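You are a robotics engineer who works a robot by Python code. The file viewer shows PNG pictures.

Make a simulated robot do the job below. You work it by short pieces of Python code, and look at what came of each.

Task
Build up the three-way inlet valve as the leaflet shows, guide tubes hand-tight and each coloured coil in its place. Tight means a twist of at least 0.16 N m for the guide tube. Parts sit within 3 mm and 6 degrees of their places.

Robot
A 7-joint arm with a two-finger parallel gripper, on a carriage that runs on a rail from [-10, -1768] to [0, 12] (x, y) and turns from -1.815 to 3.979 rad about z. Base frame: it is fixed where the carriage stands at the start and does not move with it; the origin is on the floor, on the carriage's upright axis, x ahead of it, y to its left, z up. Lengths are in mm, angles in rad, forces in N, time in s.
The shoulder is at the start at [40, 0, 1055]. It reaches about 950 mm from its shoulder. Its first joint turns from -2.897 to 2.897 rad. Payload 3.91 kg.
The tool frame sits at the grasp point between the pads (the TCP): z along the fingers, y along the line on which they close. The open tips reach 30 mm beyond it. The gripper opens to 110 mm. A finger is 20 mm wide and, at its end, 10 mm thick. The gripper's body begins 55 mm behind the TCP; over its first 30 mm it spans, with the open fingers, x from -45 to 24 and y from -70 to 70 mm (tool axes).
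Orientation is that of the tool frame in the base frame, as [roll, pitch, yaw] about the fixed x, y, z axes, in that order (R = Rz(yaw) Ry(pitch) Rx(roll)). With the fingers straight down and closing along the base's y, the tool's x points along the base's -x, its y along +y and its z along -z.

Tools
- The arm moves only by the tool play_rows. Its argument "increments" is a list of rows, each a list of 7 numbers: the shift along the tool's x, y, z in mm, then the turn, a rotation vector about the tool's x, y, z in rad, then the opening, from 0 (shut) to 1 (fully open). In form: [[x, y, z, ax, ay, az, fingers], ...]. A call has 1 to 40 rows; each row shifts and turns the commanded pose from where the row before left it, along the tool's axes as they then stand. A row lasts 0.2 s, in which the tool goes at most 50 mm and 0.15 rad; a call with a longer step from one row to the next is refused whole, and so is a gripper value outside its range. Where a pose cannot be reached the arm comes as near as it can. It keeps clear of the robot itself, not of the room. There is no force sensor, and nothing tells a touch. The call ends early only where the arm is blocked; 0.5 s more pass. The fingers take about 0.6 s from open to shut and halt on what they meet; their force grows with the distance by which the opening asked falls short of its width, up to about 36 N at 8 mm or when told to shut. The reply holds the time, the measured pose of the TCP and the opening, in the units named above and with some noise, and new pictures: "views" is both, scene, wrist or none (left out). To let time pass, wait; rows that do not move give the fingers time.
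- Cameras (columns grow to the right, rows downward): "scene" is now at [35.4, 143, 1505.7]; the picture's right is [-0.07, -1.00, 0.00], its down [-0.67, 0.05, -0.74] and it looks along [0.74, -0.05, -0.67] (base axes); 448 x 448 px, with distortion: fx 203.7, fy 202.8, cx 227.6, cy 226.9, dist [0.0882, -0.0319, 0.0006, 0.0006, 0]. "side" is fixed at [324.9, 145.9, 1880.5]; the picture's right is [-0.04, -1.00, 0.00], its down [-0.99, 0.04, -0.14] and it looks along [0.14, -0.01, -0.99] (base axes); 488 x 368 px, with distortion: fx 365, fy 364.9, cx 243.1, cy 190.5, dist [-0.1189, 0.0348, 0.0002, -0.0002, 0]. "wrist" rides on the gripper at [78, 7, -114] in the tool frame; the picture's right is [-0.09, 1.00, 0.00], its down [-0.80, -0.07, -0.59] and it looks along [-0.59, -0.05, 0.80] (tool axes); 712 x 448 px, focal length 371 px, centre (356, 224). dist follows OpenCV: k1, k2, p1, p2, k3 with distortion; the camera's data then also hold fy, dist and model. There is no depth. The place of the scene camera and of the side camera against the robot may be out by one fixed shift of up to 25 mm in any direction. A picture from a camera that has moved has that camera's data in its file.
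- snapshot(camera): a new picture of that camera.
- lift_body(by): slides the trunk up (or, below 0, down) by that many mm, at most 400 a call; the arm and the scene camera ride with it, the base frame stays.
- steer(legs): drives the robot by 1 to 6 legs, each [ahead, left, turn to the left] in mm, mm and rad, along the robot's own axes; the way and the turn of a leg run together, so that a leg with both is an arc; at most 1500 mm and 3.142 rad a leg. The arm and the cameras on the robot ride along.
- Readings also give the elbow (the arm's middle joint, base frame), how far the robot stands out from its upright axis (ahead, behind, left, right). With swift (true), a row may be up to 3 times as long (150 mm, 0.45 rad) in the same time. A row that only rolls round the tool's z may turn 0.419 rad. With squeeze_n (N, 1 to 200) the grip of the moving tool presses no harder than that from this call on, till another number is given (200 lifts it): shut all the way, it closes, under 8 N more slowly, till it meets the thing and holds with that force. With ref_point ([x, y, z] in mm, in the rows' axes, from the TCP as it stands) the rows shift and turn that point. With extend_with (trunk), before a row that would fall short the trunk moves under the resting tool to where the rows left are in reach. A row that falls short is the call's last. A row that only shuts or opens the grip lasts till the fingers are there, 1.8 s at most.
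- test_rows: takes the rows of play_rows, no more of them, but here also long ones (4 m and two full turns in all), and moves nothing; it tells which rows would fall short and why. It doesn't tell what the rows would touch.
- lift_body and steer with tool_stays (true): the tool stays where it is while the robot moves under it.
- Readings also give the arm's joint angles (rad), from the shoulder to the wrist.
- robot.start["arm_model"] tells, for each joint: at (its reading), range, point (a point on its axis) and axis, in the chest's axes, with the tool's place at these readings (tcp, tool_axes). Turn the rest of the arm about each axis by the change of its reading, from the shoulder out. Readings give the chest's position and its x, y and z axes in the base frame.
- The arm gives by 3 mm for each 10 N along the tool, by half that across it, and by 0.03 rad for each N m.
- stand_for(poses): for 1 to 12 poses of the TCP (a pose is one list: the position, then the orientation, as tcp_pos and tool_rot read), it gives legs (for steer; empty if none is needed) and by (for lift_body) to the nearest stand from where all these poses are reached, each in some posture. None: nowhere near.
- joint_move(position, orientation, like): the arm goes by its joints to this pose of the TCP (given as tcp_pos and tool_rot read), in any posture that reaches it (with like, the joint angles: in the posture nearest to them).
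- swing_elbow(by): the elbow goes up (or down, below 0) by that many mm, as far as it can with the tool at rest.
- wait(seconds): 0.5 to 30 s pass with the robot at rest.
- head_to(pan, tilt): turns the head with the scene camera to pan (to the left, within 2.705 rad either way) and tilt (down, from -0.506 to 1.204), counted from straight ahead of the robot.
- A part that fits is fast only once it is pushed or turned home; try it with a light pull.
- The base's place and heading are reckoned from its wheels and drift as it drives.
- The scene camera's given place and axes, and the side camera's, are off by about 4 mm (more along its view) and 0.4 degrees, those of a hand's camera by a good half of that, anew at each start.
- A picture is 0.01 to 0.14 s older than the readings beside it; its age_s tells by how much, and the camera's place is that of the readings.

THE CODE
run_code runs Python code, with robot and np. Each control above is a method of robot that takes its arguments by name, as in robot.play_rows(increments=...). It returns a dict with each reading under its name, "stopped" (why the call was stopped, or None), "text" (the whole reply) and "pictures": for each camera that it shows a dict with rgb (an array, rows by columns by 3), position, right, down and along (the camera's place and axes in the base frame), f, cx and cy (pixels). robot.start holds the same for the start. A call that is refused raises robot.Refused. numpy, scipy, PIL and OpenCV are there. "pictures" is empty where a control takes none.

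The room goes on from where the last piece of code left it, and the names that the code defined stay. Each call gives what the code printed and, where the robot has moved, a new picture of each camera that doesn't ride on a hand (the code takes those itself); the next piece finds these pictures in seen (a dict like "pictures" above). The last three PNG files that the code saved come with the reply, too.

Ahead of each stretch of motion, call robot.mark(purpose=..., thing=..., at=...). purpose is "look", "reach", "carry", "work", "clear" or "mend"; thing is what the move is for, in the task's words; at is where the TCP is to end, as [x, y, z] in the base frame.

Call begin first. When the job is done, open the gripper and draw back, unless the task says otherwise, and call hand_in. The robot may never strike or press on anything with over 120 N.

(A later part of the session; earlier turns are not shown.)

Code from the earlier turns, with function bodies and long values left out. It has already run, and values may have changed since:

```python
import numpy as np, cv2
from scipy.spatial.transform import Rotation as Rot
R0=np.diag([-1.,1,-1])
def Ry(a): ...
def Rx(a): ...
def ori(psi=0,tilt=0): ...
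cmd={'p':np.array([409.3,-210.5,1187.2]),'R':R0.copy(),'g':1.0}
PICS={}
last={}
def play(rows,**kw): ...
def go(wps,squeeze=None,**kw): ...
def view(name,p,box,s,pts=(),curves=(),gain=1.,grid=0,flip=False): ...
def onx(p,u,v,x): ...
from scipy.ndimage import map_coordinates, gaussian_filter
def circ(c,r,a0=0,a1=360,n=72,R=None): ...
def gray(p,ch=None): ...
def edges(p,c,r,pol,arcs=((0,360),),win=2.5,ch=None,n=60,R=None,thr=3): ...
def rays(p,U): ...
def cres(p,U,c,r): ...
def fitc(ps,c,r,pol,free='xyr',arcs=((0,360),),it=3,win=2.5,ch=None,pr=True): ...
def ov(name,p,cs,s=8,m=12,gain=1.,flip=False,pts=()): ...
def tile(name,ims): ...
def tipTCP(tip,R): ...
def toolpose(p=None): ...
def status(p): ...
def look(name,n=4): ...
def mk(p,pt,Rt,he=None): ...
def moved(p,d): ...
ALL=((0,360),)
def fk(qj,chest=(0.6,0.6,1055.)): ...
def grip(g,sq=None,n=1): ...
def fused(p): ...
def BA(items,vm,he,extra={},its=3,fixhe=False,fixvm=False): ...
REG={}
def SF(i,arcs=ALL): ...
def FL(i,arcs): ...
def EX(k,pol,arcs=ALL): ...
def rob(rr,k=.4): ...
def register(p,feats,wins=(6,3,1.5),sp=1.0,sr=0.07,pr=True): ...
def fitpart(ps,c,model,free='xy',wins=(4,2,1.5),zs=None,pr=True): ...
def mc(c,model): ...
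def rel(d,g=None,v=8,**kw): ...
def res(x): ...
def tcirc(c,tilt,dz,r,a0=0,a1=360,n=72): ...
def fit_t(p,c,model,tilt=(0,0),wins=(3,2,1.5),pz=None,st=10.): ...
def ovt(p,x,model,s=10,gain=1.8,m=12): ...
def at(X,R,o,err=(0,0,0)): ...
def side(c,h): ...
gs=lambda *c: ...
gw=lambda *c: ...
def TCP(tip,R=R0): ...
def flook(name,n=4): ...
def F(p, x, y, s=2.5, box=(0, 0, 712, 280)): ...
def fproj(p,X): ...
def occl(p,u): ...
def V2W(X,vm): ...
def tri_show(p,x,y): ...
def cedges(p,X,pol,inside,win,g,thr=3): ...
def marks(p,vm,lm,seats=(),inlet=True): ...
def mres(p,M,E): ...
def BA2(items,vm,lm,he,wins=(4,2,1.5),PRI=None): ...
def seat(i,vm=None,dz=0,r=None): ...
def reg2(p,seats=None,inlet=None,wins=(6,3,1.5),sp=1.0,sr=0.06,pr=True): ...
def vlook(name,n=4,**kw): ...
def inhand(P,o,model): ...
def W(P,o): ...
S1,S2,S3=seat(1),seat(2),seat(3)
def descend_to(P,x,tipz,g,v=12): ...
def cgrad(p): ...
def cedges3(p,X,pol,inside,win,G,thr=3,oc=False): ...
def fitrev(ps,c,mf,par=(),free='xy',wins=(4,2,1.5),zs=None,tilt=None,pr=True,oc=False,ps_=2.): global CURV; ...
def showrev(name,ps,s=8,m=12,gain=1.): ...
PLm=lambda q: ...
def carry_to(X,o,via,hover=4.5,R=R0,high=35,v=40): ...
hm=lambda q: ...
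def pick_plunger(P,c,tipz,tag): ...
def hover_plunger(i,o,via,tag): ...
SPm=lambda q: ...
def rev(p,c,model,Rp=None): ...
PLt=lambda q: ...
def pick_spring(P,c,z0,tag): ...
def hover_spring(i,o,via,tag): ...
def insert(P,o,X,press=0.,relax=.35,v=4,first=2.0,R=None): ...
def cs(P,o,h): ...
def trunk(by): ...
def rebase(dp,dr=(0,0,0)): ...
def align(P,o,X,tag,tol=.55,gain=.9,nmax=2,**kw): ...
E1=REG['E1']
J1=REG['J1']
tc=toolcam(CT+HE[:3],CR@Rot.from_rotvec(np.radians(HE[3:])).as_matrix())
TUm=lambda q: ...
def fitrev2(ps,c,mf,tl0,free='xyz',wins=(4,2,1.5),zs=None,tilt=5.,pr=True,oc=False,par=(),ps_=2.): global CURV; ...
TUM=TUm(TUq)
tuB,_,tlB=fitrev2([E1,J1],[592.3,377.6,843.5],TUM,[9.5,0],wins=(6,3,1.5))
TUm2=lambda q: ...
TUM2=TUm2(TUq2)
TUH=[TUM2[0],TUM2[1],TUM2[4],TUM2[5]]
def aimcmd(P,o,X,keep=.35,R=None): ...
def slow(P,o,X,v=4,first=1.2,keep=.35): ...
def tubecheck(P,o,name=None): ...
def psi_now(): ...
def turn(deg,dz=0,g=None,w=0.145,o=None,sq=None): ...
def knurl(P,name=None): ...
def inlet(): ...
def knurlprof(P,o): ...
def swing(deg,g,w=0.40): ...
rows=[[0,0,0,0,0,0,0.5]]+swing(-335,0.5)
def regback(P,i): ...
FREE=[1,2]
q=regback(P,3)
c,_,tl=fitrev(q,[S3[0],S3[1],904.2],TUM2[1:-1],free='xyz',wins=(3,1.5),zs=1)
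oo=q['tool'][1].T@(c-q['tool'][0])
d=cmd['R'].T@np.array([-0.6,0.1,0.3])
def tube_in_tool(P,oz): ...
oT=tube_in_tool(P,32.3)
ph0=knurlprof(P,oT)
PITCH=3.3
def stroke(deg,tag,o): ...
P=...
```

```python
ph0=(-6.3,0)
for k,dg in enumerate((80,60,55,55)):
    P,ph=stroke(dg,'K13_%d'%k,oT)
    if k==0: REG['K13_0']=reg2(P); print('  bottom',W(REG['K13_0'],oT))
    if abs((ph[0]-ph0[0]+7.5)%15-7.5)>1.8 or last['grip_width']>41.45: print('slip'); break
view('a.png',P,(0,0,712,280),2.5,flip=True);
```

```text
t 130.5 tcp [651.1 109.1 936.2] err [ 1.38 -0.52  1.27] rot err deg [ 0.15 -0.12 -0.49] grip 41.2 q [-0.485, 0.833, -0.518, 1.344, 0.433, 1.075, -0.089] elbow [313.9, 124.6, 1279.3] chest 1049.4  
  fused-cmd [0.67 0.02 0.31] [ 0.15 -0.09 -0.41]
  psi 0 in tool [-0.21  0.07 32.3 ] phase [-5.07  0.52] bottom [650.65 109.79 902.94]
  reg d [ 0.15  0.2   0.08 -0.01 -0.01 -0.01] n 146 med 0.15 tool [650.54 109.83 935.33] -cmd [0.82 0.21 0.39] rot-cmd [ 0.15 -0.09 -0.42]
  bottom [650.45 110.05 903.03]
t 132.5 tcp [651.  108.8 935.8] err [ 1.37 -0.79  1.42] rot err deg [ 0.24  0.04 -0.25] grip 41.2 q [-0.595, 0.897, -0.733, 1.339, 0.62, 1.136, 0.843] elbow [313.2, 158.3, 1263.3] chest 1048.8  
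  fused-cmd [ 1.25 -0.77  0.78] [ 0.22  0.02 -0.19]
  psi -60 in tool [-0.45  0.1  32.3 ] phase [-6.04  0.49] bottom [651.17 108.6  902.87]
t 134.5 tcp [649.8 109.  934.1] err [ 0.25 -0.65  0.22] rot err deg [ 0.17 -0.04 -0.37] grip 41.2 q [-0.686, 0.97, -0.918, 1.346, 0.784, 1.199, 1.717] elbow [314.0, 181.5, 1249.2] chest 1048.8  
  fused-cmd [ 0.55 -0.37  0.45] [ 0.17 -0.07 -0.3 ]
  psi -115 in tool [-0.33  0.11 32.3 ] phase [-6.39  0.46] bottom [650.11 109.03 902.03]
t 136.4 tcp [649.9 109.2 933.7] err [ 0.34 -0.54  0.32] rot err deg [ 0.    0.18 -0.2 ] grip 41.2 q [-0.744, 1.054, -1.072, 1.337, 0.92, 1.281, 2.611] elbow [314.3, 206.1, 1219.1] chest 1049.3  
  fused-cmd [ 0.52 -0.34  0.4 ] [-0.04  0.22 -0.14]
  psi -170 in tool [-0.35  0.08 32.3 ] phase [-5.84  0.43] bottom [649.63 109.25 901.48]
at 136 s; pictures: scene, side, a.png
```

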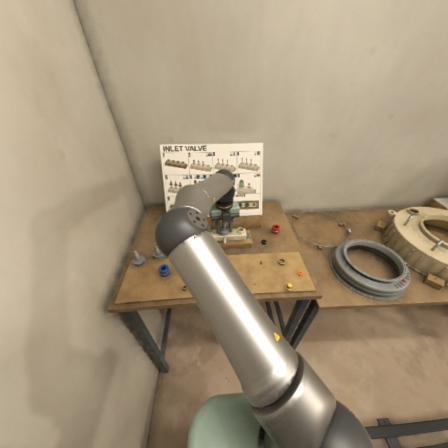

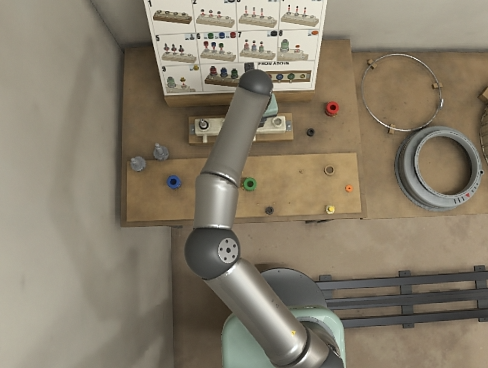

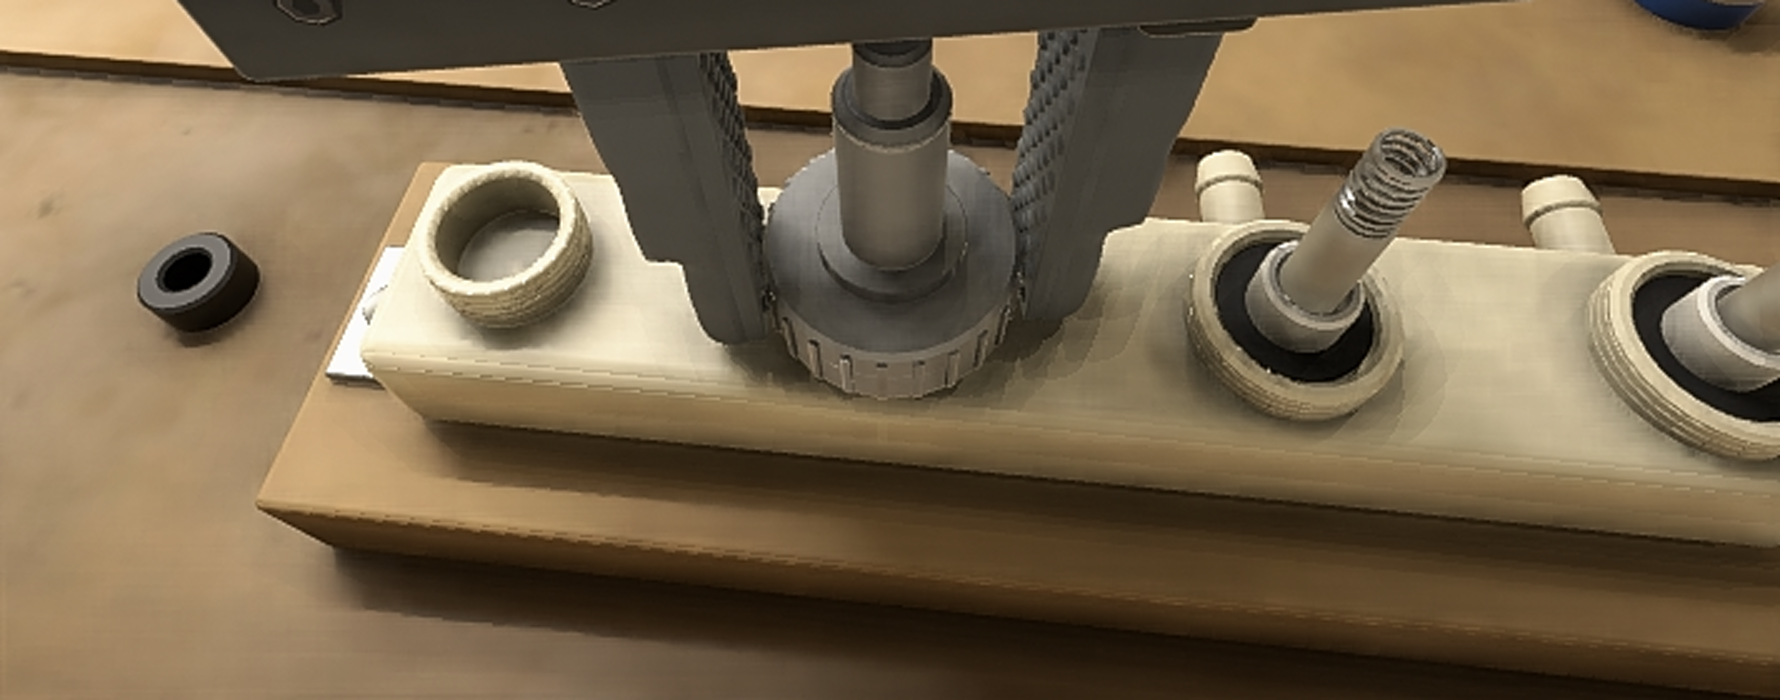

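```python
q=regback(P,3)
c,_,tl=fitrev(q,[S3[0],S3[1],901.5],TUH[1:],free='z',wins=(3,1.5))
PITCH=3.0
play([[0,0,0,0,0,0,0.5]]+swing(-240,0.5))
P=flook('K14')
c,_,tl=fitrev(P,[S3[0],S3[1],c[2]],TUM2[1:-1],free='xy',wins=(4,2,1.5)); oo=P['tool'][1].T@(c-P['tool'][0]); print('in tool',oo,knurlprof(P,oo))
```

```text
reg d [ 0.27  0.64  0.42  0.03 -0.01  0.06] n [57, 13, 20] med 0.19 tool [650.35 110.05 934.2 ] -cmd [0.79 0.31 0.82] rot-cmd [-0.    0.2  -0.07]
  rev [650.35 109.99 902.98] tilt [0. 0.] par [] n 34 med 0.27 +- [0.22]
t 139.9 tcp [651.1 110.8 931.9] err [ 1.54  1.06 -1.48] rot err deg [-0.04  0.05 -0.01] grip 55.6 q [-0.325, 0.791, -0.241, 1.342, 0.197, 1.033, -1.169] elbow [322.7, 85.0, 1291.8] chest 1049.6  
  fused-cmd [ 0.31  0.34 -0.55] [-0.07  0.05 -0.05]
  rev [650.27 110.   902.98] tilt [0. 0.] par [] n 44 med 0.23 +- [0.07 0.08]
in tool [-0.1  -0.41 29.84] (np.float64(-6.802527493843223), np.float64(0.3720880756154697))
at 140 s; pictures: scene, side
```

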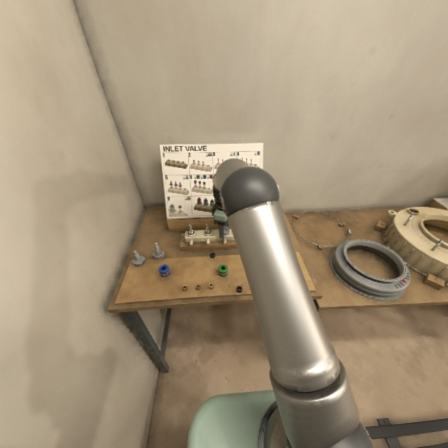

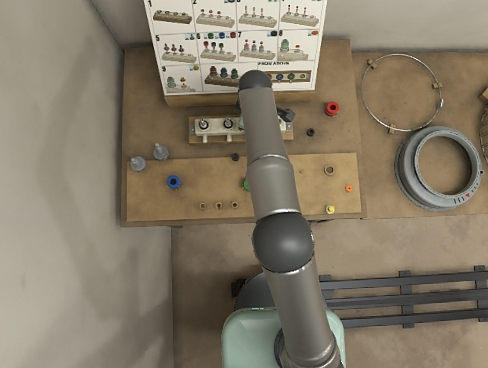

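```python
TUZ=[TUM2[1],TUM2[4],TUM2[5],('c',47.5,7.95,-50,50,0)]
lst=[(0,REG['K7']),(170,regback(REG['K9'],3)),(170,regback(REG['K10'],3)),(330,REG['K13_0']),(500,q)]
for a_,p in lst:
    print(a_,end=' '); fitrev(p,[S3[0],S3[1],904],TUH[1:],free='z',wins=(3,1.5))
print([ (k,np.round(tube_in_tool(REG[k],32.3),2)) for k in ('K3','K4','K7','K8','K9','K11','K12_0','K13_0','K13_1','K13_2','K13_3')])
```

```text
reg d [-0.13  0.39  0.08  0.01 -0.01  0.02] n [60, 15, 20] med 0.24 tool [650.25 110.   937.74] -cmd [0.04 0.33 1.64] rot-cmd [ 0.11  0.06 -0.1 ]
  reg d [ 0.2   0.84 -0.2   0.   -0.01 -0.02] n [59, 23, 16] med 0.17 tool [651.44 109.43 936.04] -cmd [ 1.24 -0.25 -0.07] rot-cmd [ 0.18 -0.1  -0.07]
0   rev [650.35 109.99 905.9 ] tilt [0. 0.] par [] n 40 med 0.20 +- [0.21]
170   rev [650.35 109.99 904.59] tilt [0. 0.] par [] n 36 med 0.23 +- [0.23]
170   rev [650.35 109.99 904.57] tilt [0. 0.] par [] n 35 med 0.27 +- [0.25]
330   rev [650.35 109.99 904.09] tilt [0. 0.] par [] n 39 med 0.20 +- [0.2]
500   rev [650.35 109.99 903.04] tilt [0. 0.] par [] n 34 med 0.27 +- [0.22]
[('K3', array([ 0.73,  0.17, 32.3 ])), ('K4', array([ 0.83,  0.2 , 32.3 ])), ('K7', array([ 0.74,  0.16, 32.3 ])), ('K8', array([ 0.86,  0.23, 32.3 ])), ('K9', array([ 0.52,  0.18, 32.3 ])), ('K11', array([ 0.15,  0.14, 32.3 ])), ('K12_0', array([ 0.06,  0.07, 32.3 ])), ('K13_0', array([-0.2 ,  0.08, 32.3 ])), ('K13_1', array([-0.45,  0.1 , 32.3 ])), ('K13_2', array([-0.33,  0.11, 32.3 ])), ('K13_3', array([-0.35,  0.08, 32.3 ]))]
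at 140 s; pictures: none, as the robot has not moved
```

```python
PITCH=2.0
def regrip(dw=(0,0,0),sq=15):
    d=cmd['R'].T@np.array(dw,float)
    play([[float(d[0]),float(d[1]),float(d[2]),0,0,0,0.45],[0,0,0,0,0,0,0]],squeeze_n=sq)
regrip([0,0,2.5])
P=flook('K15'); oT=tube_in_tool(P,32.3); print(oT,knurlprof(P,oT))
def slipped(ph): return abs((ph[0]-ph0[0]+7.5)%15-7.5)>1.8 or last['grip_width']>41.5
def zerr(P): return np.degrees(Rot.from_matrix(P['tool'][1]@cmd['R'].T).as_rotvec())[2]
for k,dg in enumerate((70,65,55,50)):
    P,ph=stroke(dg,'K16_%d'%k,oT*0+[0,0,32.3])
    if k==0: q=reg2(P); fitrev(q,[S3[0],S3[1],903],TUH[1:],free='z',wins=(3,1.5))
    if slipped(ph) or zerr(P)>0.25: print('slip'); break
view('a.png',P,(0,0,712,280),2.5,flip=True);
```

```text
t 141.3 tcp [651.  109.6 934.5] err [ 1.44 -0.14 -1.38] rot err deg [-0.04  0.05  0.11] grip 41.1 q [-0.325, 0.791, -0.241, 1.339, 0.195, 1.038, -1.169] elbow [322.7, 85.0, 1291.8] chest 1049.6  
  fused-cmd [ 0.48 -0.01 -1.28] [-0.1   0.11  0.05]
[-0.1   0.12 32.3 ] (np.float64(-7.0513436874081314), np.float64(0.4313998830909086))
t 143.7 tcp [651.1 109.5 934.1] err [ 1.54 -0.24 -1.39] rot err deg [-0.03  0.11 -0.32] grip 41.1 q [-0.478, 0.833, -0.506, 1.339, 0.421, 1.075, -0.084] elbow [316.9, 122.5, 1280.7] chest 1049.1  
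  fused-cmd [ 1.1   0.18 -0.74] [-0.    0.05 -0.23]
  psi 0 in tool [-0.09  0.09 32.3 ] phase [-4.66  0.54] bottom [650.73 110.01 902.45]
  reg d [-0.24  0.01 -0.27 -0.02 -0.    0.04] n 141 med 0.15 tool [650.43 109.93 934.49] -cmd [ 0.87  0.19 -1.  ] rot-cmd [-0.02  0.04 -0.2 ]
  rev [650.35 109.99 902.57] tilt [0. 0.] par [] n 39 med 0.27 +- [0.21]
t 145.9 tcp [650.6 109.3 934.2] err [ 1.04 -0.44 -0.93] rot err deg [ 0.09 -0.19 -0.41] grip 41.1 q [-0.618, 0.909, -0.768, 1.346, 0.649, 1.14, 0.915] elbow [312.7, 159.0, 1262.2] chest 1049.5  
  fused-cmd [ 0.86  0.11 -0.73] [ 0.06 -0.11 -0.24]
  psi -65 in tool [ 0.7   0.16 32.3 ] phase [-4.78  0.39] bottom [650.34 110.59 902.1 ]
t 147.9 tcp [650.6 109.4 934. ] err [ 1.04 -0.34 -0.82] rot err deg [ 0.03 -0.06 -0.07] grip 41.1 q [-0.695, 0.983, -0.939, 1.342, 0.799, 1.21, 1.794] elbow [314.4, 185.9, 1244.1] chest 1049.1  
  fused-cmd [ 0.71 -0.19 -0.66] [-0.03 -0.03 -0.05]
  psi -120 in tool [-0.29  0.14 32.3 ] phase [-6.42  0.47] bottom [650.26 109.21 901.87]
t 150.4 tcp [650.7 109.5 933.7] err [ 1.14 -0.24 -0.84] rot err deg [-0.19  0.2   0.03] grip 41.1 q [-0.749, 1.059, -1.084, 1.34, 0.932, 1.283, 2.601] elbow [311.0, 207.5, 1222.2] chest 1049.6  
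  fused-cmd [ 0.72 -0.25 -0.26] [-0.12  0.13  0.04]
  psi -170 in tool [-0.26  0.08 32.3 ] phase [-5.65  0.41] bottom [649.96 109.31 901.98]
at 150 s; pictures: scene, side, a.png
```

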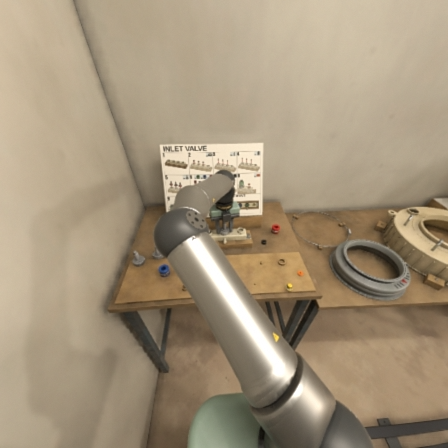

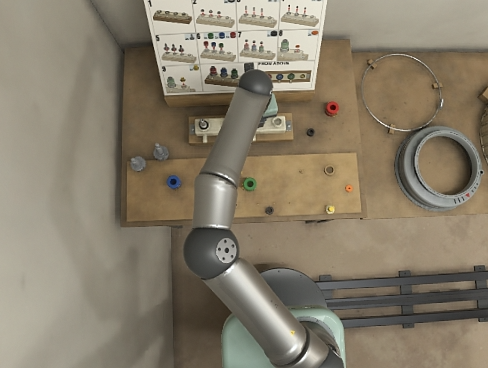

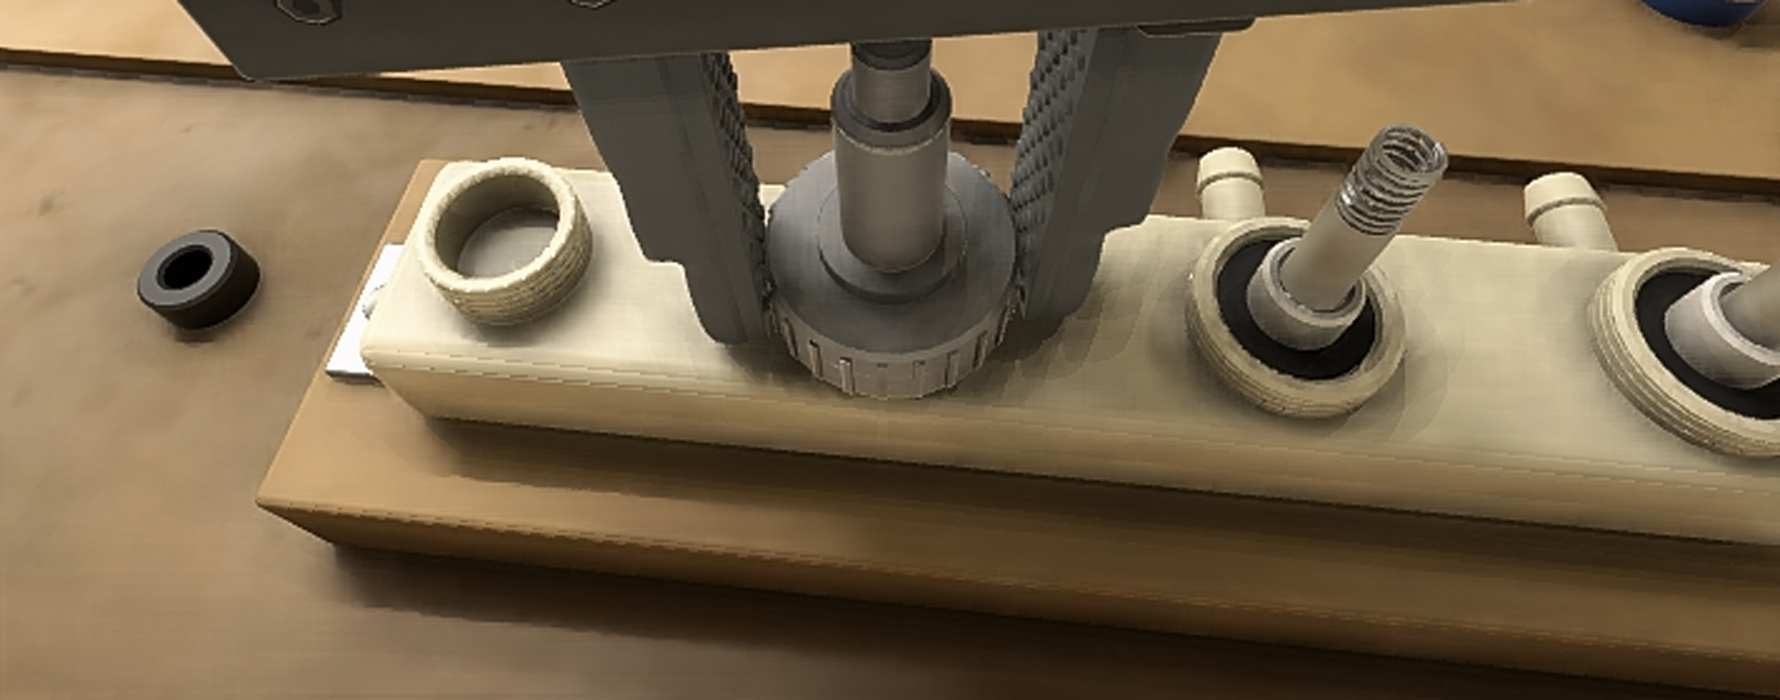

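```python
q=regback(P,3)
c,_,tl=fitrev(q,[S3[0],S3[1],902],TUH[1:],free='z',wins=(3,1.5))
tile('a.png',[view(None,REG['K9'],(290,90,420,200),5,flip=True,gain=1.5),view(None,REG['K13_3'],(290,90,420,200),5,flip=True,gain=1.5),view(None,P,(290,90,420,200),5,flip=True,gain=1.5)])
view('b.png',PICS['L2'],(560,20,660,120),9,flip=True);
```

```text
reg d [ 0.24  0.64 -0.77 -0.01 -0.01  0.  ] n [59, 13, 21] med 0.18 tool [650.51 110.14 933.51] -cmd [ 0.95  0.4  -1.03] rot-cmd [-0.13  0.12  0.04]
  rev [650.35 109.99 901.58] tilt [0. 0.] par [] n 36 med 0.18 +- [0.22]
at 150 s; pictures: a.png, b.png
```

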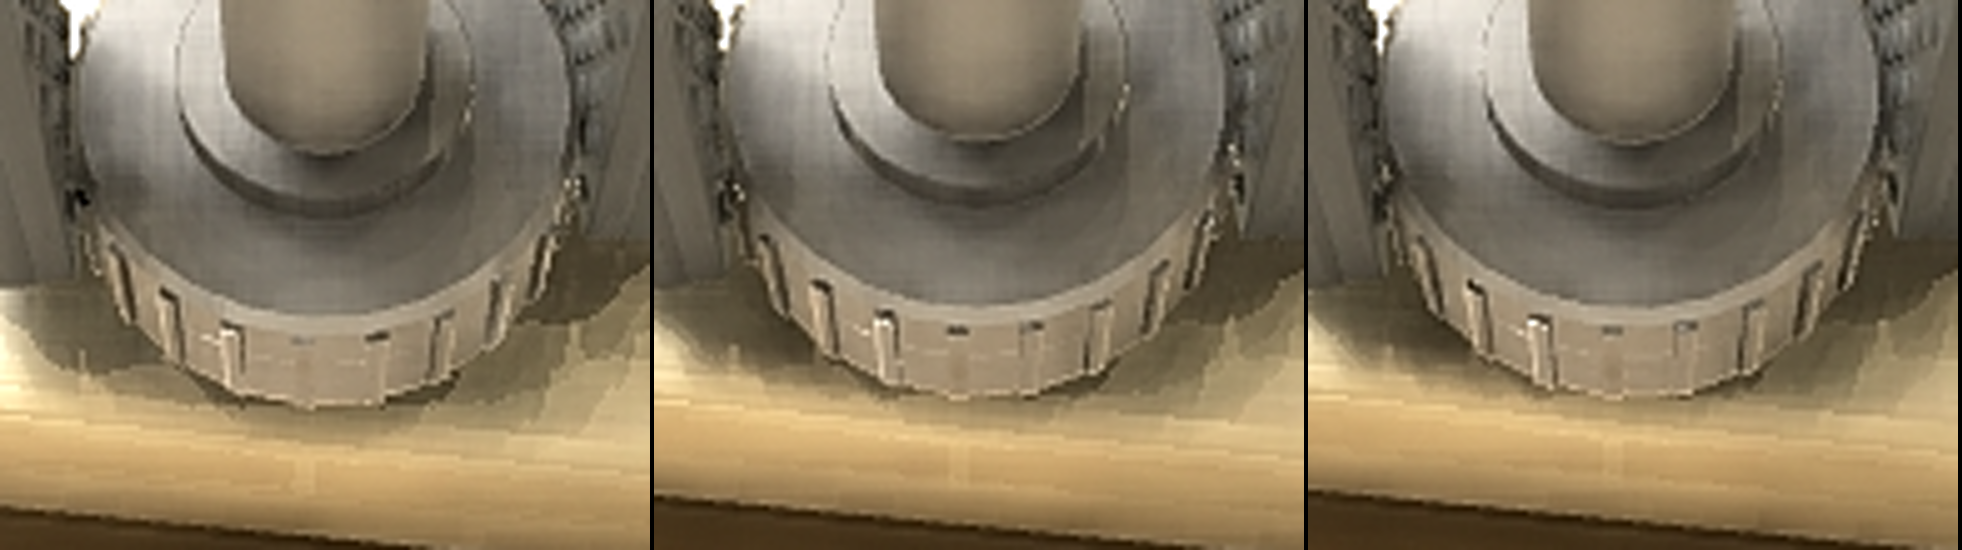

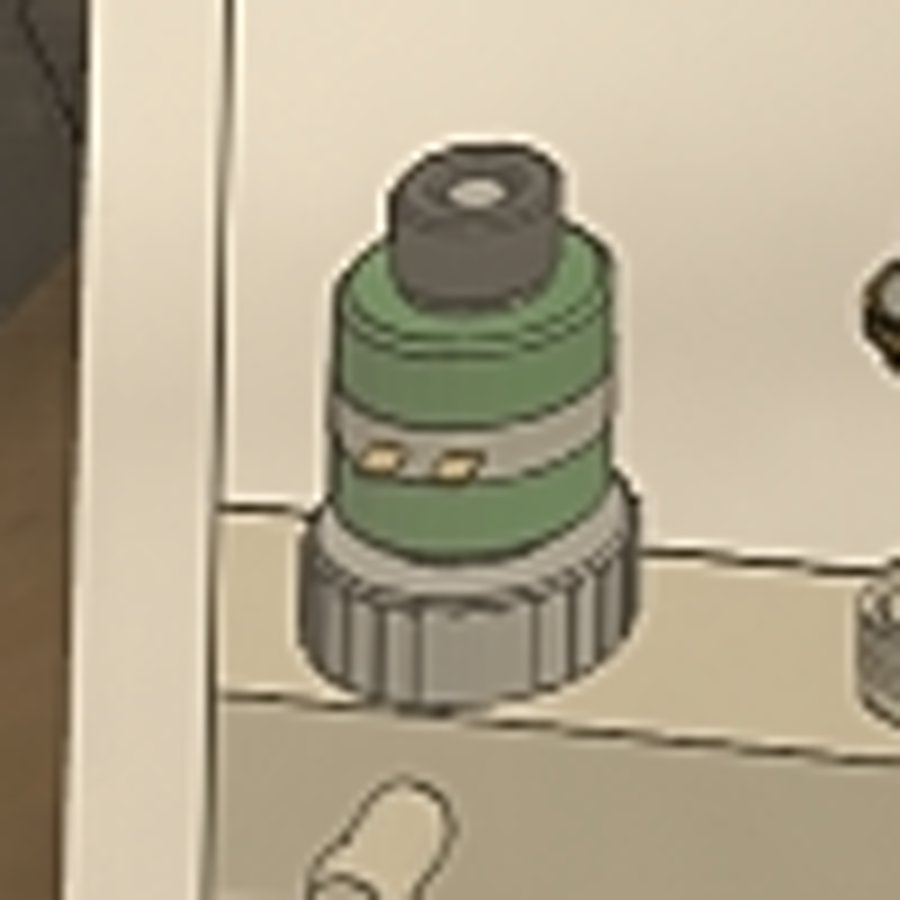

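```python
play([[0,0,0,0,0,0,0.5]]+swing(-330,0.5))
P=flook('K17')
c,_,tl=fitrev(P,[S3[0],S3[1],901.6],TUM2[1:-1],free='xy',wins=(4,2,1.5)); oo=P['tool'][1].T@(c-P['tool'][0]); print('in tool',oo,knurlprof(P,oo))
dw=0.5*(P['tool'][1]@np.r_[oo[:2],0]); regrip([dw[0],dw[1],0.5])
P=flook('K18'); oT=tube_in_tool(P,32.3); print(oT,knurlprof(P,oT))
for k,dg in enumerate((55,55,50,55,55,60)):
    P,ph=stroke(dg,'K19_%d'%k,np.array([0,0,32.3]))
    if abs(psi_now())<10: q=reg2(P); fitrev(q,[S3[0],S3[1],901],TUH[1:],free='z',wins=(3,1.5))
    if abs((ph[0]-ph0[0]+7.5)%15-7.5)>2.3 or last['grip_width']>41.5 or zerr(P)>0.25: print('slip'); break
view('a.png',P,(0,0,712,280),2.5,flip=True);
```

```text
t 154.5 tcp [649.4 109.5 934.1] err [-0.16 -0.24 -0.44] rot err deg [0.18 0.06 0.18] grip 55.5 q [-0.119, 0.773, 0.094, 1.342, -0.075, 1.03, -2.571] elbow [328.6, 37.6, 1297.4] chest 1048.4  
  fused-cmd [-0.01 -0.65  0.96] [0.09 0.04 0.15]
  rev [650.24 109.42 901.6 ] tilt [0. 0.] par [] n 40 med 0.24 +- [0.09 0.08]
in tool [ 0.58 -0.49 33.9 ] (np.float64(-4.915076874124495), np.float64(0.5076136692454962))
t 156.3 tcp [649.8 109.9 934.3] err [-0.12  0.03 -0.74] rot err deg [ 0.2   0.11 -0.05] grip 41.0 q [-0.12, 0.773, 0.093, 1.342, -0.073, 1.03, -2.566] elbow [328.6, 37.6, 1297.4] chest 1048.4  
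  fused-cmd [-0.22 -0.36  0.45] [ 0.13  0.03 -0.11]
[ 1.19  0.28 32.3 ] (np.float64(-5.042361411466347), np.float64(0.4828806556181257))
t 158.2 tcp [651.1 108.9 935. ] err [ 1.18 -0.97  0.26] rot err deg [-0.06  0.02 -0.  ] grip 41.0 q [-0.241, 0.775, -0.101, 1.342, 0.084, 1.028, -1.709] elbow [324.4, 66.0, 1293.5] chest 1048.4  
  fused-cmd [-0.07  0.32  0.46] [ 0.03 -0.04  0.04]
  psi 105 in tool [ 1.21  0.22 32.3 ] phase [-6.54  0.4 ] bottom [649.97 108.99 902.9 ]
t 160.1 tcp [651.4 108.8 934.7] err [ 1.48 -1.07  0.27] rot err deg [ 0.07 -0.18  0.05] grip 41.0 q [-0.372, 0.796, -0.321, 1.344, 0.265, 1.042, -0.867] elbow [320.4, 97.3, 1289.6] chest 1047.9  
  fused-cmd [ 0.2  -0.16 -0.22] [ 0.07 -0.1   0.09]
  psi 50 in tool [ 1.22  0.22 32.3 ] phase [-5.53  0.2 ] bottom [649.23 108.95 901.91]
t 162.1 tcp [651.3 107.4 935.1] err [ 1.38 -2.47  0.95] rot err deg [-0.09 -0.17 -0.32] grip 41.0 q [-0.489, 0.834, -0.522, 1.342, 0.431, 1.075, -0.089] elbow [315.1, 124.2, 1283.2] chest 1047.6  
  fused-cmd [ 0.58 -0.26 -0.03] [-0.06 -0.15 -0.26]
  psi 0 in tool [ 1.19  0.19 32.3 ] phase [-4.68  0.51] bottom [649.4  109.77 901.83]
  reg d [ 0.17  0.31  0.86  0.    0.01 -0.06] n 146 med 0.15 tool [650.67 109.92 934.99] -cmd [0.75 0.05 0.84] rot-cmd [-0.06 -0.15 -0.31]
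  rev [650.35 109.99 900.87] tilt [0. 0.] par [] n 39 med 0.18 +- [0.21]
t 163.9 tcp [651.2 107.1 934.8] err [ 1.28 -2.77  0.95] rot err deg [-0.15  0.01 -0.04] grip 41.0 q [-0.595, 0.897, -0.726, 1.339, 0.607, 1.133, 0.763] elbow [313.8, 158.1, 1264.5] chest 1047.9  
  fused-cmd [ 0.64 -1.04 -0.19] [-0.14  0.06 -0.08]
  psi -55 in tool [ 1.17  0.23 32.3 ] phase [-5.65  0.46] bottom [650.04 109.85 901.36]
t 165.9 tcp [650.9 108.7 935.2] err [ 0.98 -1.17  1.66] rot err deg [ 0.05  0.14 -0.5 ] grip 41.0 q [-0.679, 0.97, -0.908, 1.339, 0.771, 1.201, 1.641] elbow [312.4, 184.1, 1249.3] chest 1047.8  
  fused-cmd [ 0.75 -0.96  0.09] [ 0.    0.13 -0.44]
  psi -110 in tool [ 1.1   0.22 32.3 ] phase [-6.3  0.4] bottom [651.18 109.87 901.33]
t 168.5 tcp [650.7 109.  935. ] err [ 0.78 -0.87  1.79] rot err deg [0.08 0.07 0.03] grip 41.0 q [-0.745, 1.051, -1.072, 1.342, 0.922, 1.276, 2.604] elbow [311.3, 206.1, 1221.9] chest 1047.5  
  fused-cmd [ 0.39 -0.67  0.26] [0.03 0.06 0.06]
  psi -170 in tool [ 1.06  0.13 32.3 ] phase [-5.09  0.36] bottom [651.34 109.27 901.17]
at 169 s; pictures: scene, side, a.png
```

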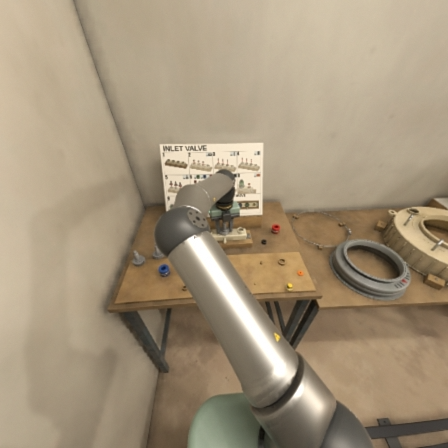

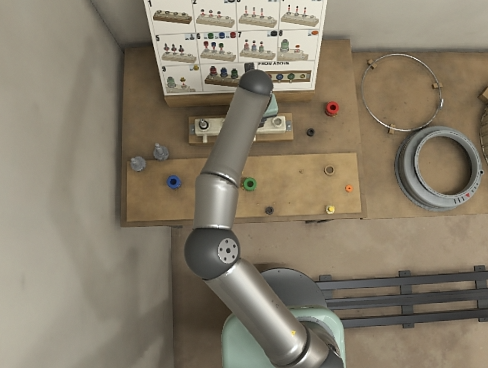

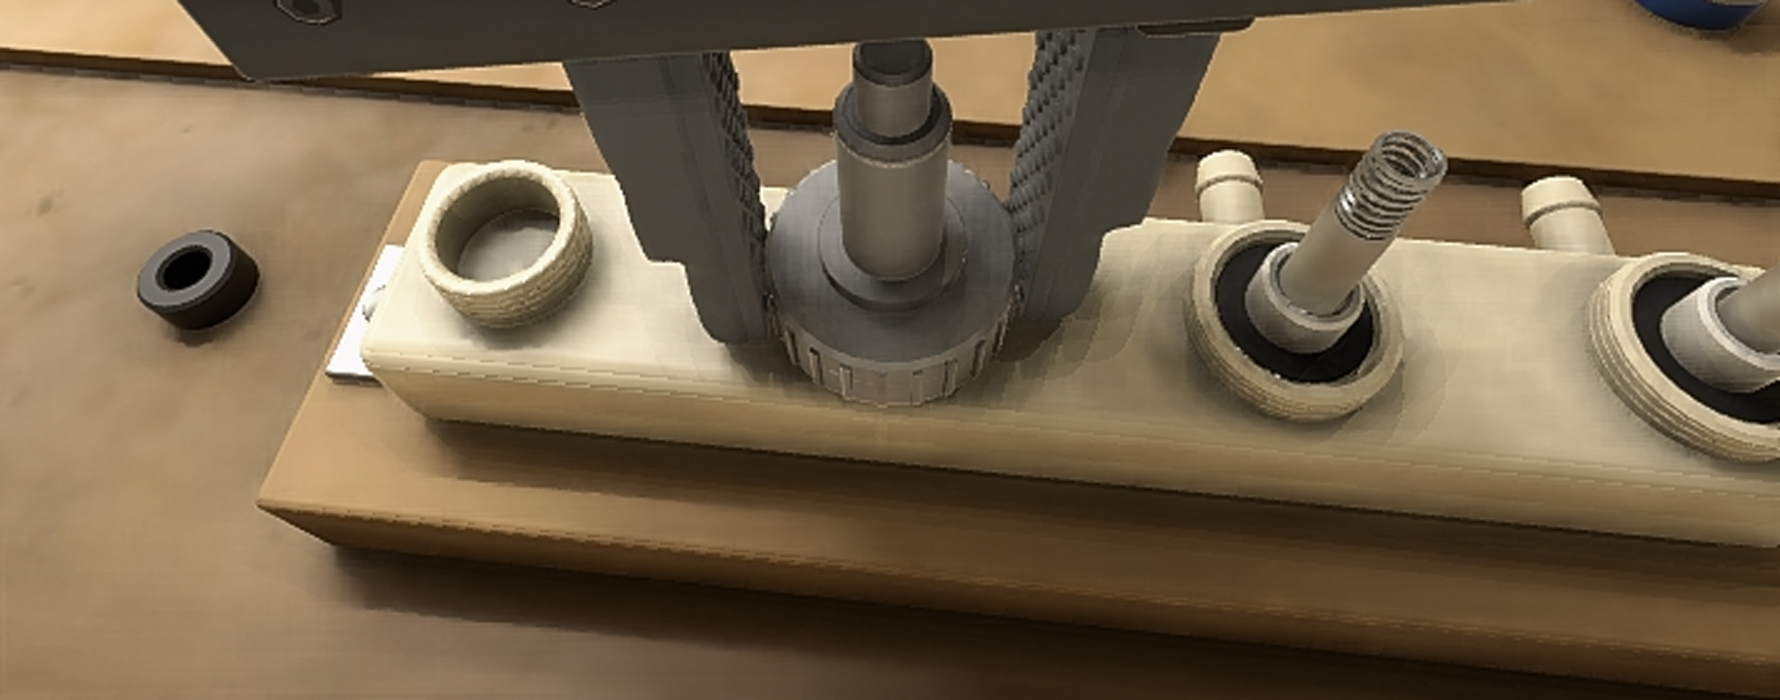

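```python
q=regback(P,3)
c,_,tl=fitrev(q,[S3[0],S3[1],900],TUH[1:],free='z',wins=(3,1.5))
# height of the body's top, from the foot of the bosses
for p_,i in ((REG['B1'],1),(REG['D3j'],3),(REG['D3j'],1)):
    fitrev(p_,np.r_[seat(i)[:2],899.5],lambda r:[('c',0,r[0],-70,70,1)],[16.5],free='z',wins=(2,1.5))
```

```text
reg d [-0.07  0.87  0.71 -0.01 -0.01 -0.01] n [57, 13, 20] med 0.18 tool [650.24 110.07 934.18] -cmd [0.32 0.2  0.97] rot-cmd [0.02 0.05 0.05]
  rev [650.35 109.99 899.8 ] tilt [0. 0.] par [] n 35 med 0.23 +- [0.24]
  rev [651.27 245.79 900.44] tilt [0. 0.] par [17.46] n 10 med 0.33 +- [0.76 0.4 ]
  rev [650.35 109.99 899.84] tilt [0. 0.] par [17.22] n 12 med 0.20 +- [0.7  0.44]
  rev [651.27 245.79 899.52] tilt [0. 0.] par [17.] n 11 med 0.19 +- [0.79 0.4 ]
at 169 s; pictures: none, as the robot has not moved
```

```python
play([[0,0,0,0,0,0,0.5]]+swing(-210,0.5))
P=flook('K20')
c,_,tl=fitrev(P,[S3[0],S3[1],899.8],TUM2[1:-1],free='xy',wins=(4,2,1.5)); oo=P['tool'][1].T@(c-P['tool'][0]); print('in tool',oo,knurlprof(P,oo))
dw=0.5*(P['tool'][1]@np.r_[oo[:2],0]); regrip([dw[0],dw[1],0.])
P=flook('K21'); oT=tube_in_tool(P,33.5); ph1=knurlprof(P,oT); print(oT,ph1)
PITCH=0.
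for k,dg in enumerate((20,20,25,25,25,25,25,25)):
    P,ph=stroke(dg,'K22_%d'%k,np.array([0,0,33.5]))
    if abs(psi_now())<30: q=reg2(P); fitrev(q,[S3[0],S3[1],900],TUH[1:],free='z',wins=(3,1.5))
    if abs((ph[0]-ph0[0]+7.5)%15-7.5)>2.5 or last['grip_width']>41.45 or zerr(P)>0.4: print('slip'); break
view('a.png',P,(0,0,712,280),2.5,flip=True);
```

```text
t 171.6 tcp [650.5 109.  936.5] err [ 0.58 -0.87  3.29] rot err deg [-0.03 -0.02 -0.09] grip 54.7 q [-0.408, 0.805, -0.384, 1.342, 0.316, 1.054, -0.719] elbow [318.8, 103.1, 1288.3] chest 1047.7  
  fused-cmd [-0.01 -0.42  1.68] [ 0.02 -0.02 -0.14]
  rev [649.68 109.44 899.8 ] tilt [0. 0.] par [] n 37 med 0.28 +- [0.09 0.09]
in tool [ 0.2   0.13 35.09] (np.float64(-4.524059969878569), np.float64(0.33197765349478))
t 173.5 tcp [651.  109.2 936. ] err [ 1.2  -0.66  2.79] rot err deg [ 0.06 -0.02 -0.15] grip 41.3 q [-0.408, 0.806, -0.382, 1.34, 0.316, 1.054, -0.719] elbow [320.2, 104.1, 1285.9] chest 1047.7  
  fused-cmd [0.44 0.25 1.43] [ 0.06 -0.03 -0.13]
[ 1.18  0.2  33.5 ] (np.float64(-4.668946638494723), np.float64(0.28691371488536127))
t 174.6 tcp [650.8 108.9 934.2] err [ 1.   -0.96  0.99] rot err deg [ 0.07 -0.1   0.66] grip 41.6 q [-0.445, 0.819, -0.447, 1.34, 0.37, 1.063, -0.417] elbow [319.6, 113.5, 1282.2] chest 1047.7  
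  fused-cmd [ 0.69 -0.06  0.73] [ 0.04 -0.09  0.55]
  psi 20 in tool [ 1.16  0.2  33.5 ] phase [0.62 0.49] bottom [649.39 109.61 900.44]
  reg d [ 0.16  0.15  1.36 -0.05  0.    0.1 ] n 153 med 0.18 tool [650.65 109.95 935.3 ] -cmd [0.85 0.08 2.09] rot-cmd [-0.02 -0.09  0.64]
  rev [650.35 109.99 899.84] tilt [0. 0.] par [] n 38 med 0.18 +- [0.22]
slip
at 175 s; pictures: scene, side, a.png
```

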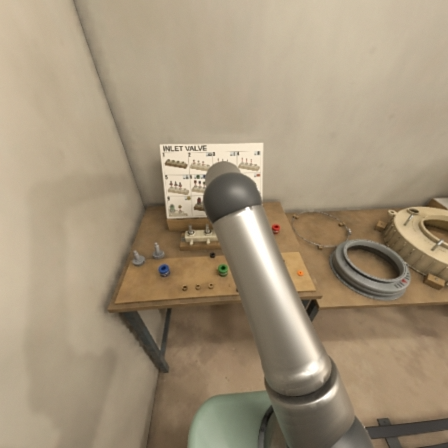

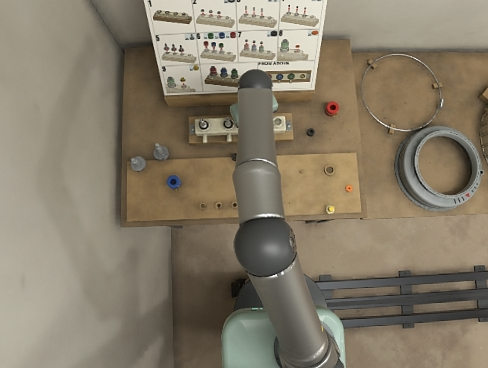

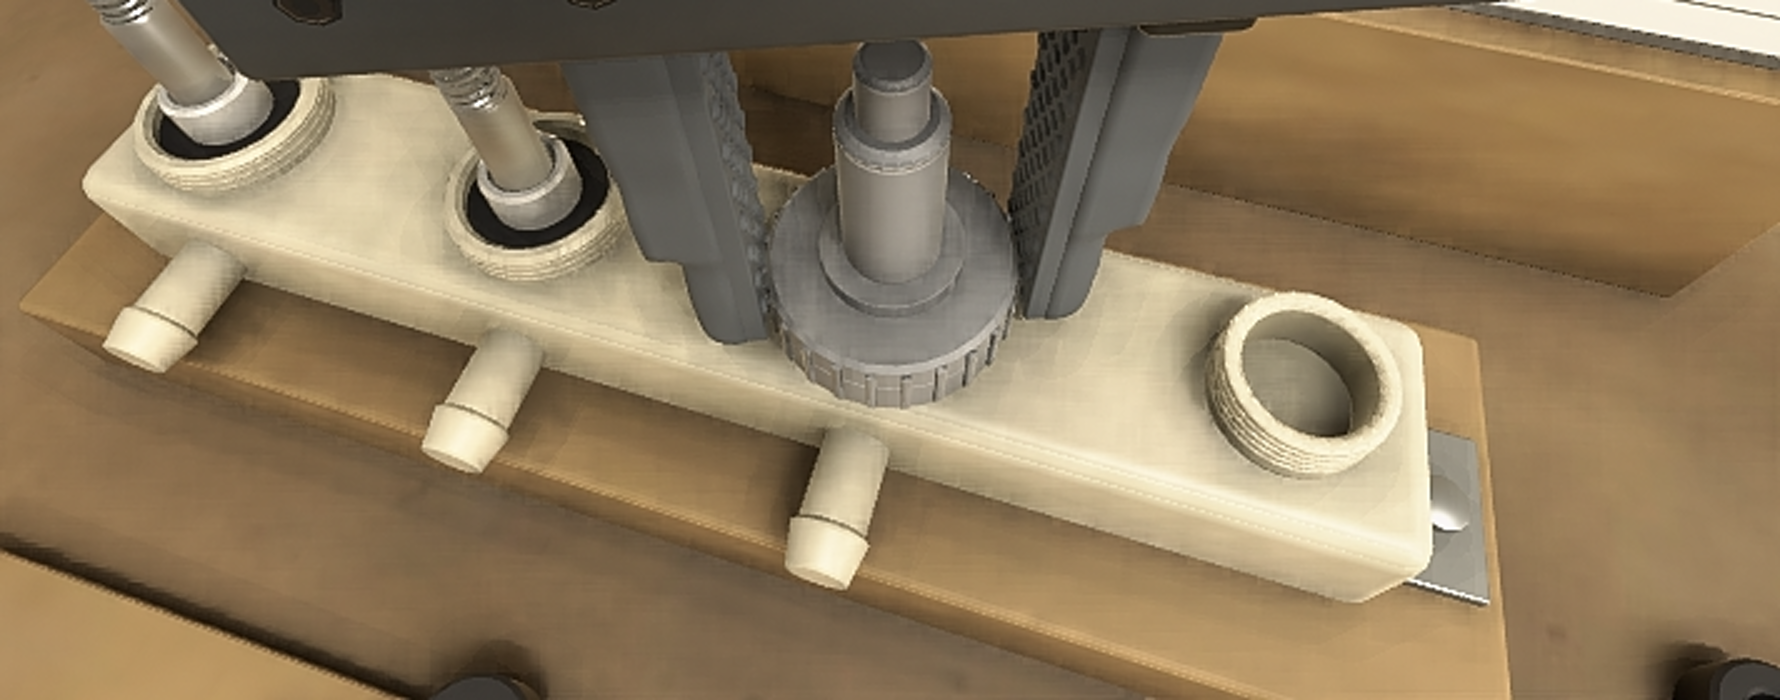

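```python
P,ph=stroke(10,'K23',np.array([0,0,33.5])); q=reg2(P)
```

```text
t 175.3 tcp [650.8 108.8 934.1] err [ 1.   -1.06  0.89] rot err deg [-0.09 -0.02  0.23] grip 41.5 q [-0.464, 0.826, -0.482, 1.34, 0.4, 1.07, -0.253] elbow [318.5, 117.3, 1283.2] chest 1047.7  
  fused-cmd [ 0.67 -0.31  0.9 ] [-0.02 -0.05  0.14]
  psi 10 in tool [ 1.04  0.17 33.5 ] phase [4.91 0.52] bottom [649.44 109.53 900.61]
  reg d [ 0.05  0.42  1.18 -0.03  0.01  0.09] n 152 med 0.17 tool [650.52 109.98 935.28] -cmd [0.72 0.12 2.07] rot-cmd [-0.04 -0.04  0.23]
at 175 s; pictures: scene, side
```

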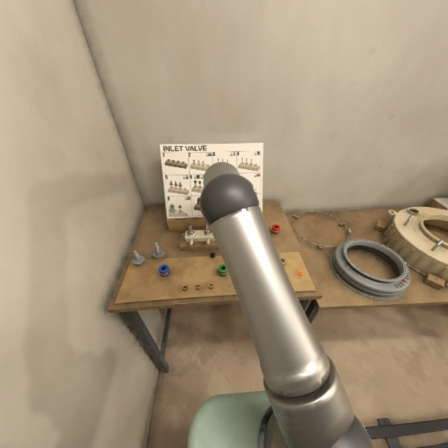

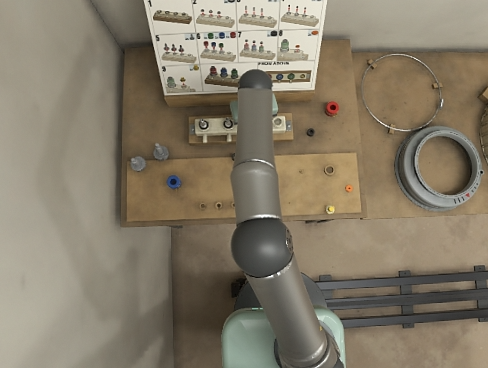

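```python
robot.mark(purpose='clear',thing='guide tube',at=list(cmd['p']+[0,0,75]))
K1=REG['K1']
tuB,_,tlB=fitrev2([E1,J1,K1],tuB,(TUM,TUM,TUM2[:2]),tlB,wins=(4,2,1.5))
RB=Ry(tlB[0])@Rx(tlB[1])@R0; axB=-RB[:,2]
grip(0.5)
P=vlook('K24'); fitrev(P,[S3[0],S3[1],900],TUH[1:],free='z',wins=(3,1.5)); print(knurlprof(P,tube_in_tool(P,34)))
robot.mark(purpose='reach',thing='guide tube',at=list(tuB+33*axB))
go([(cmd['p']+[0,0,82],ori(5),0.5),(TCP([615,330,978]),ori(0,-8),0.52),(tuB+axB*(95+30),RB,0.52),(tuB+axB*(32+30),RB,0.52,16)],blend=18)
P=flook('M1')
c,_,tl=fitrev2(P,tuB,TUM2,tlB,zs=.7,tilt=1.5,wins=(5,3,1.5)); showrev('b.png',P,6)
view('a.png',P,(0,0,712,280),2.5,flip=True);
```

```text
rev [588.54 377.14 842.55] tilt [12.98 -0.15] par [] n 100 med 0.42 +- [0.2  0.15 0.2  0.23 0.2 ]
t 175.9 tcp [650.9 108.8 934.1] err [ 1.1  -1.06  0.89] rot err deg [-0.09 -0.02  0.12] grip 55.6 q [-0.464, 0.826, -0.483, 1.34, 0.4, 1.07, -0.253] elbow [318.5, 117.3, 1283.2] chest 1047.7  
  reg d [ 0.08  0.62  1.12  0.01 -0.   -0.02] n 152 med 0.16 tool [650.63 109.93 935.29] -cmd [0.83 0.07 2.08] rot-cmd [-0.02 -0.05  0.06]
  rev [650.35 109.99 899.85] tilt [0. 0.] par [] n 40 med 0.10 +- [0.21]
(np.float64(4.6424596903322035), np.float64(0.5267301123524772))
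t 179.4 tcp [602.5 376.4 905.9] err [ 0.03 -0.9   2.93] rot err deg [ 0.06  0.2  -0.05] grip 56.5 q [-0.703, 1.168, -0.443, 0.726, 0.511, 1.522, 0.389] elbow [328.3, 223.6, 1166.1] chest 1048.1  
  fused-cmd [-0.18 -0.15  2.87] [ 0.11  0.19 -0.01]
  rev [588.26 377.46 843.11] tilt [13.18  0.53] par [] n 62 med 0.26 +- [0.13 0.16 0.51 0.29 0.26]
at 179 s; pictures: scene, side, b.png, a.png
```

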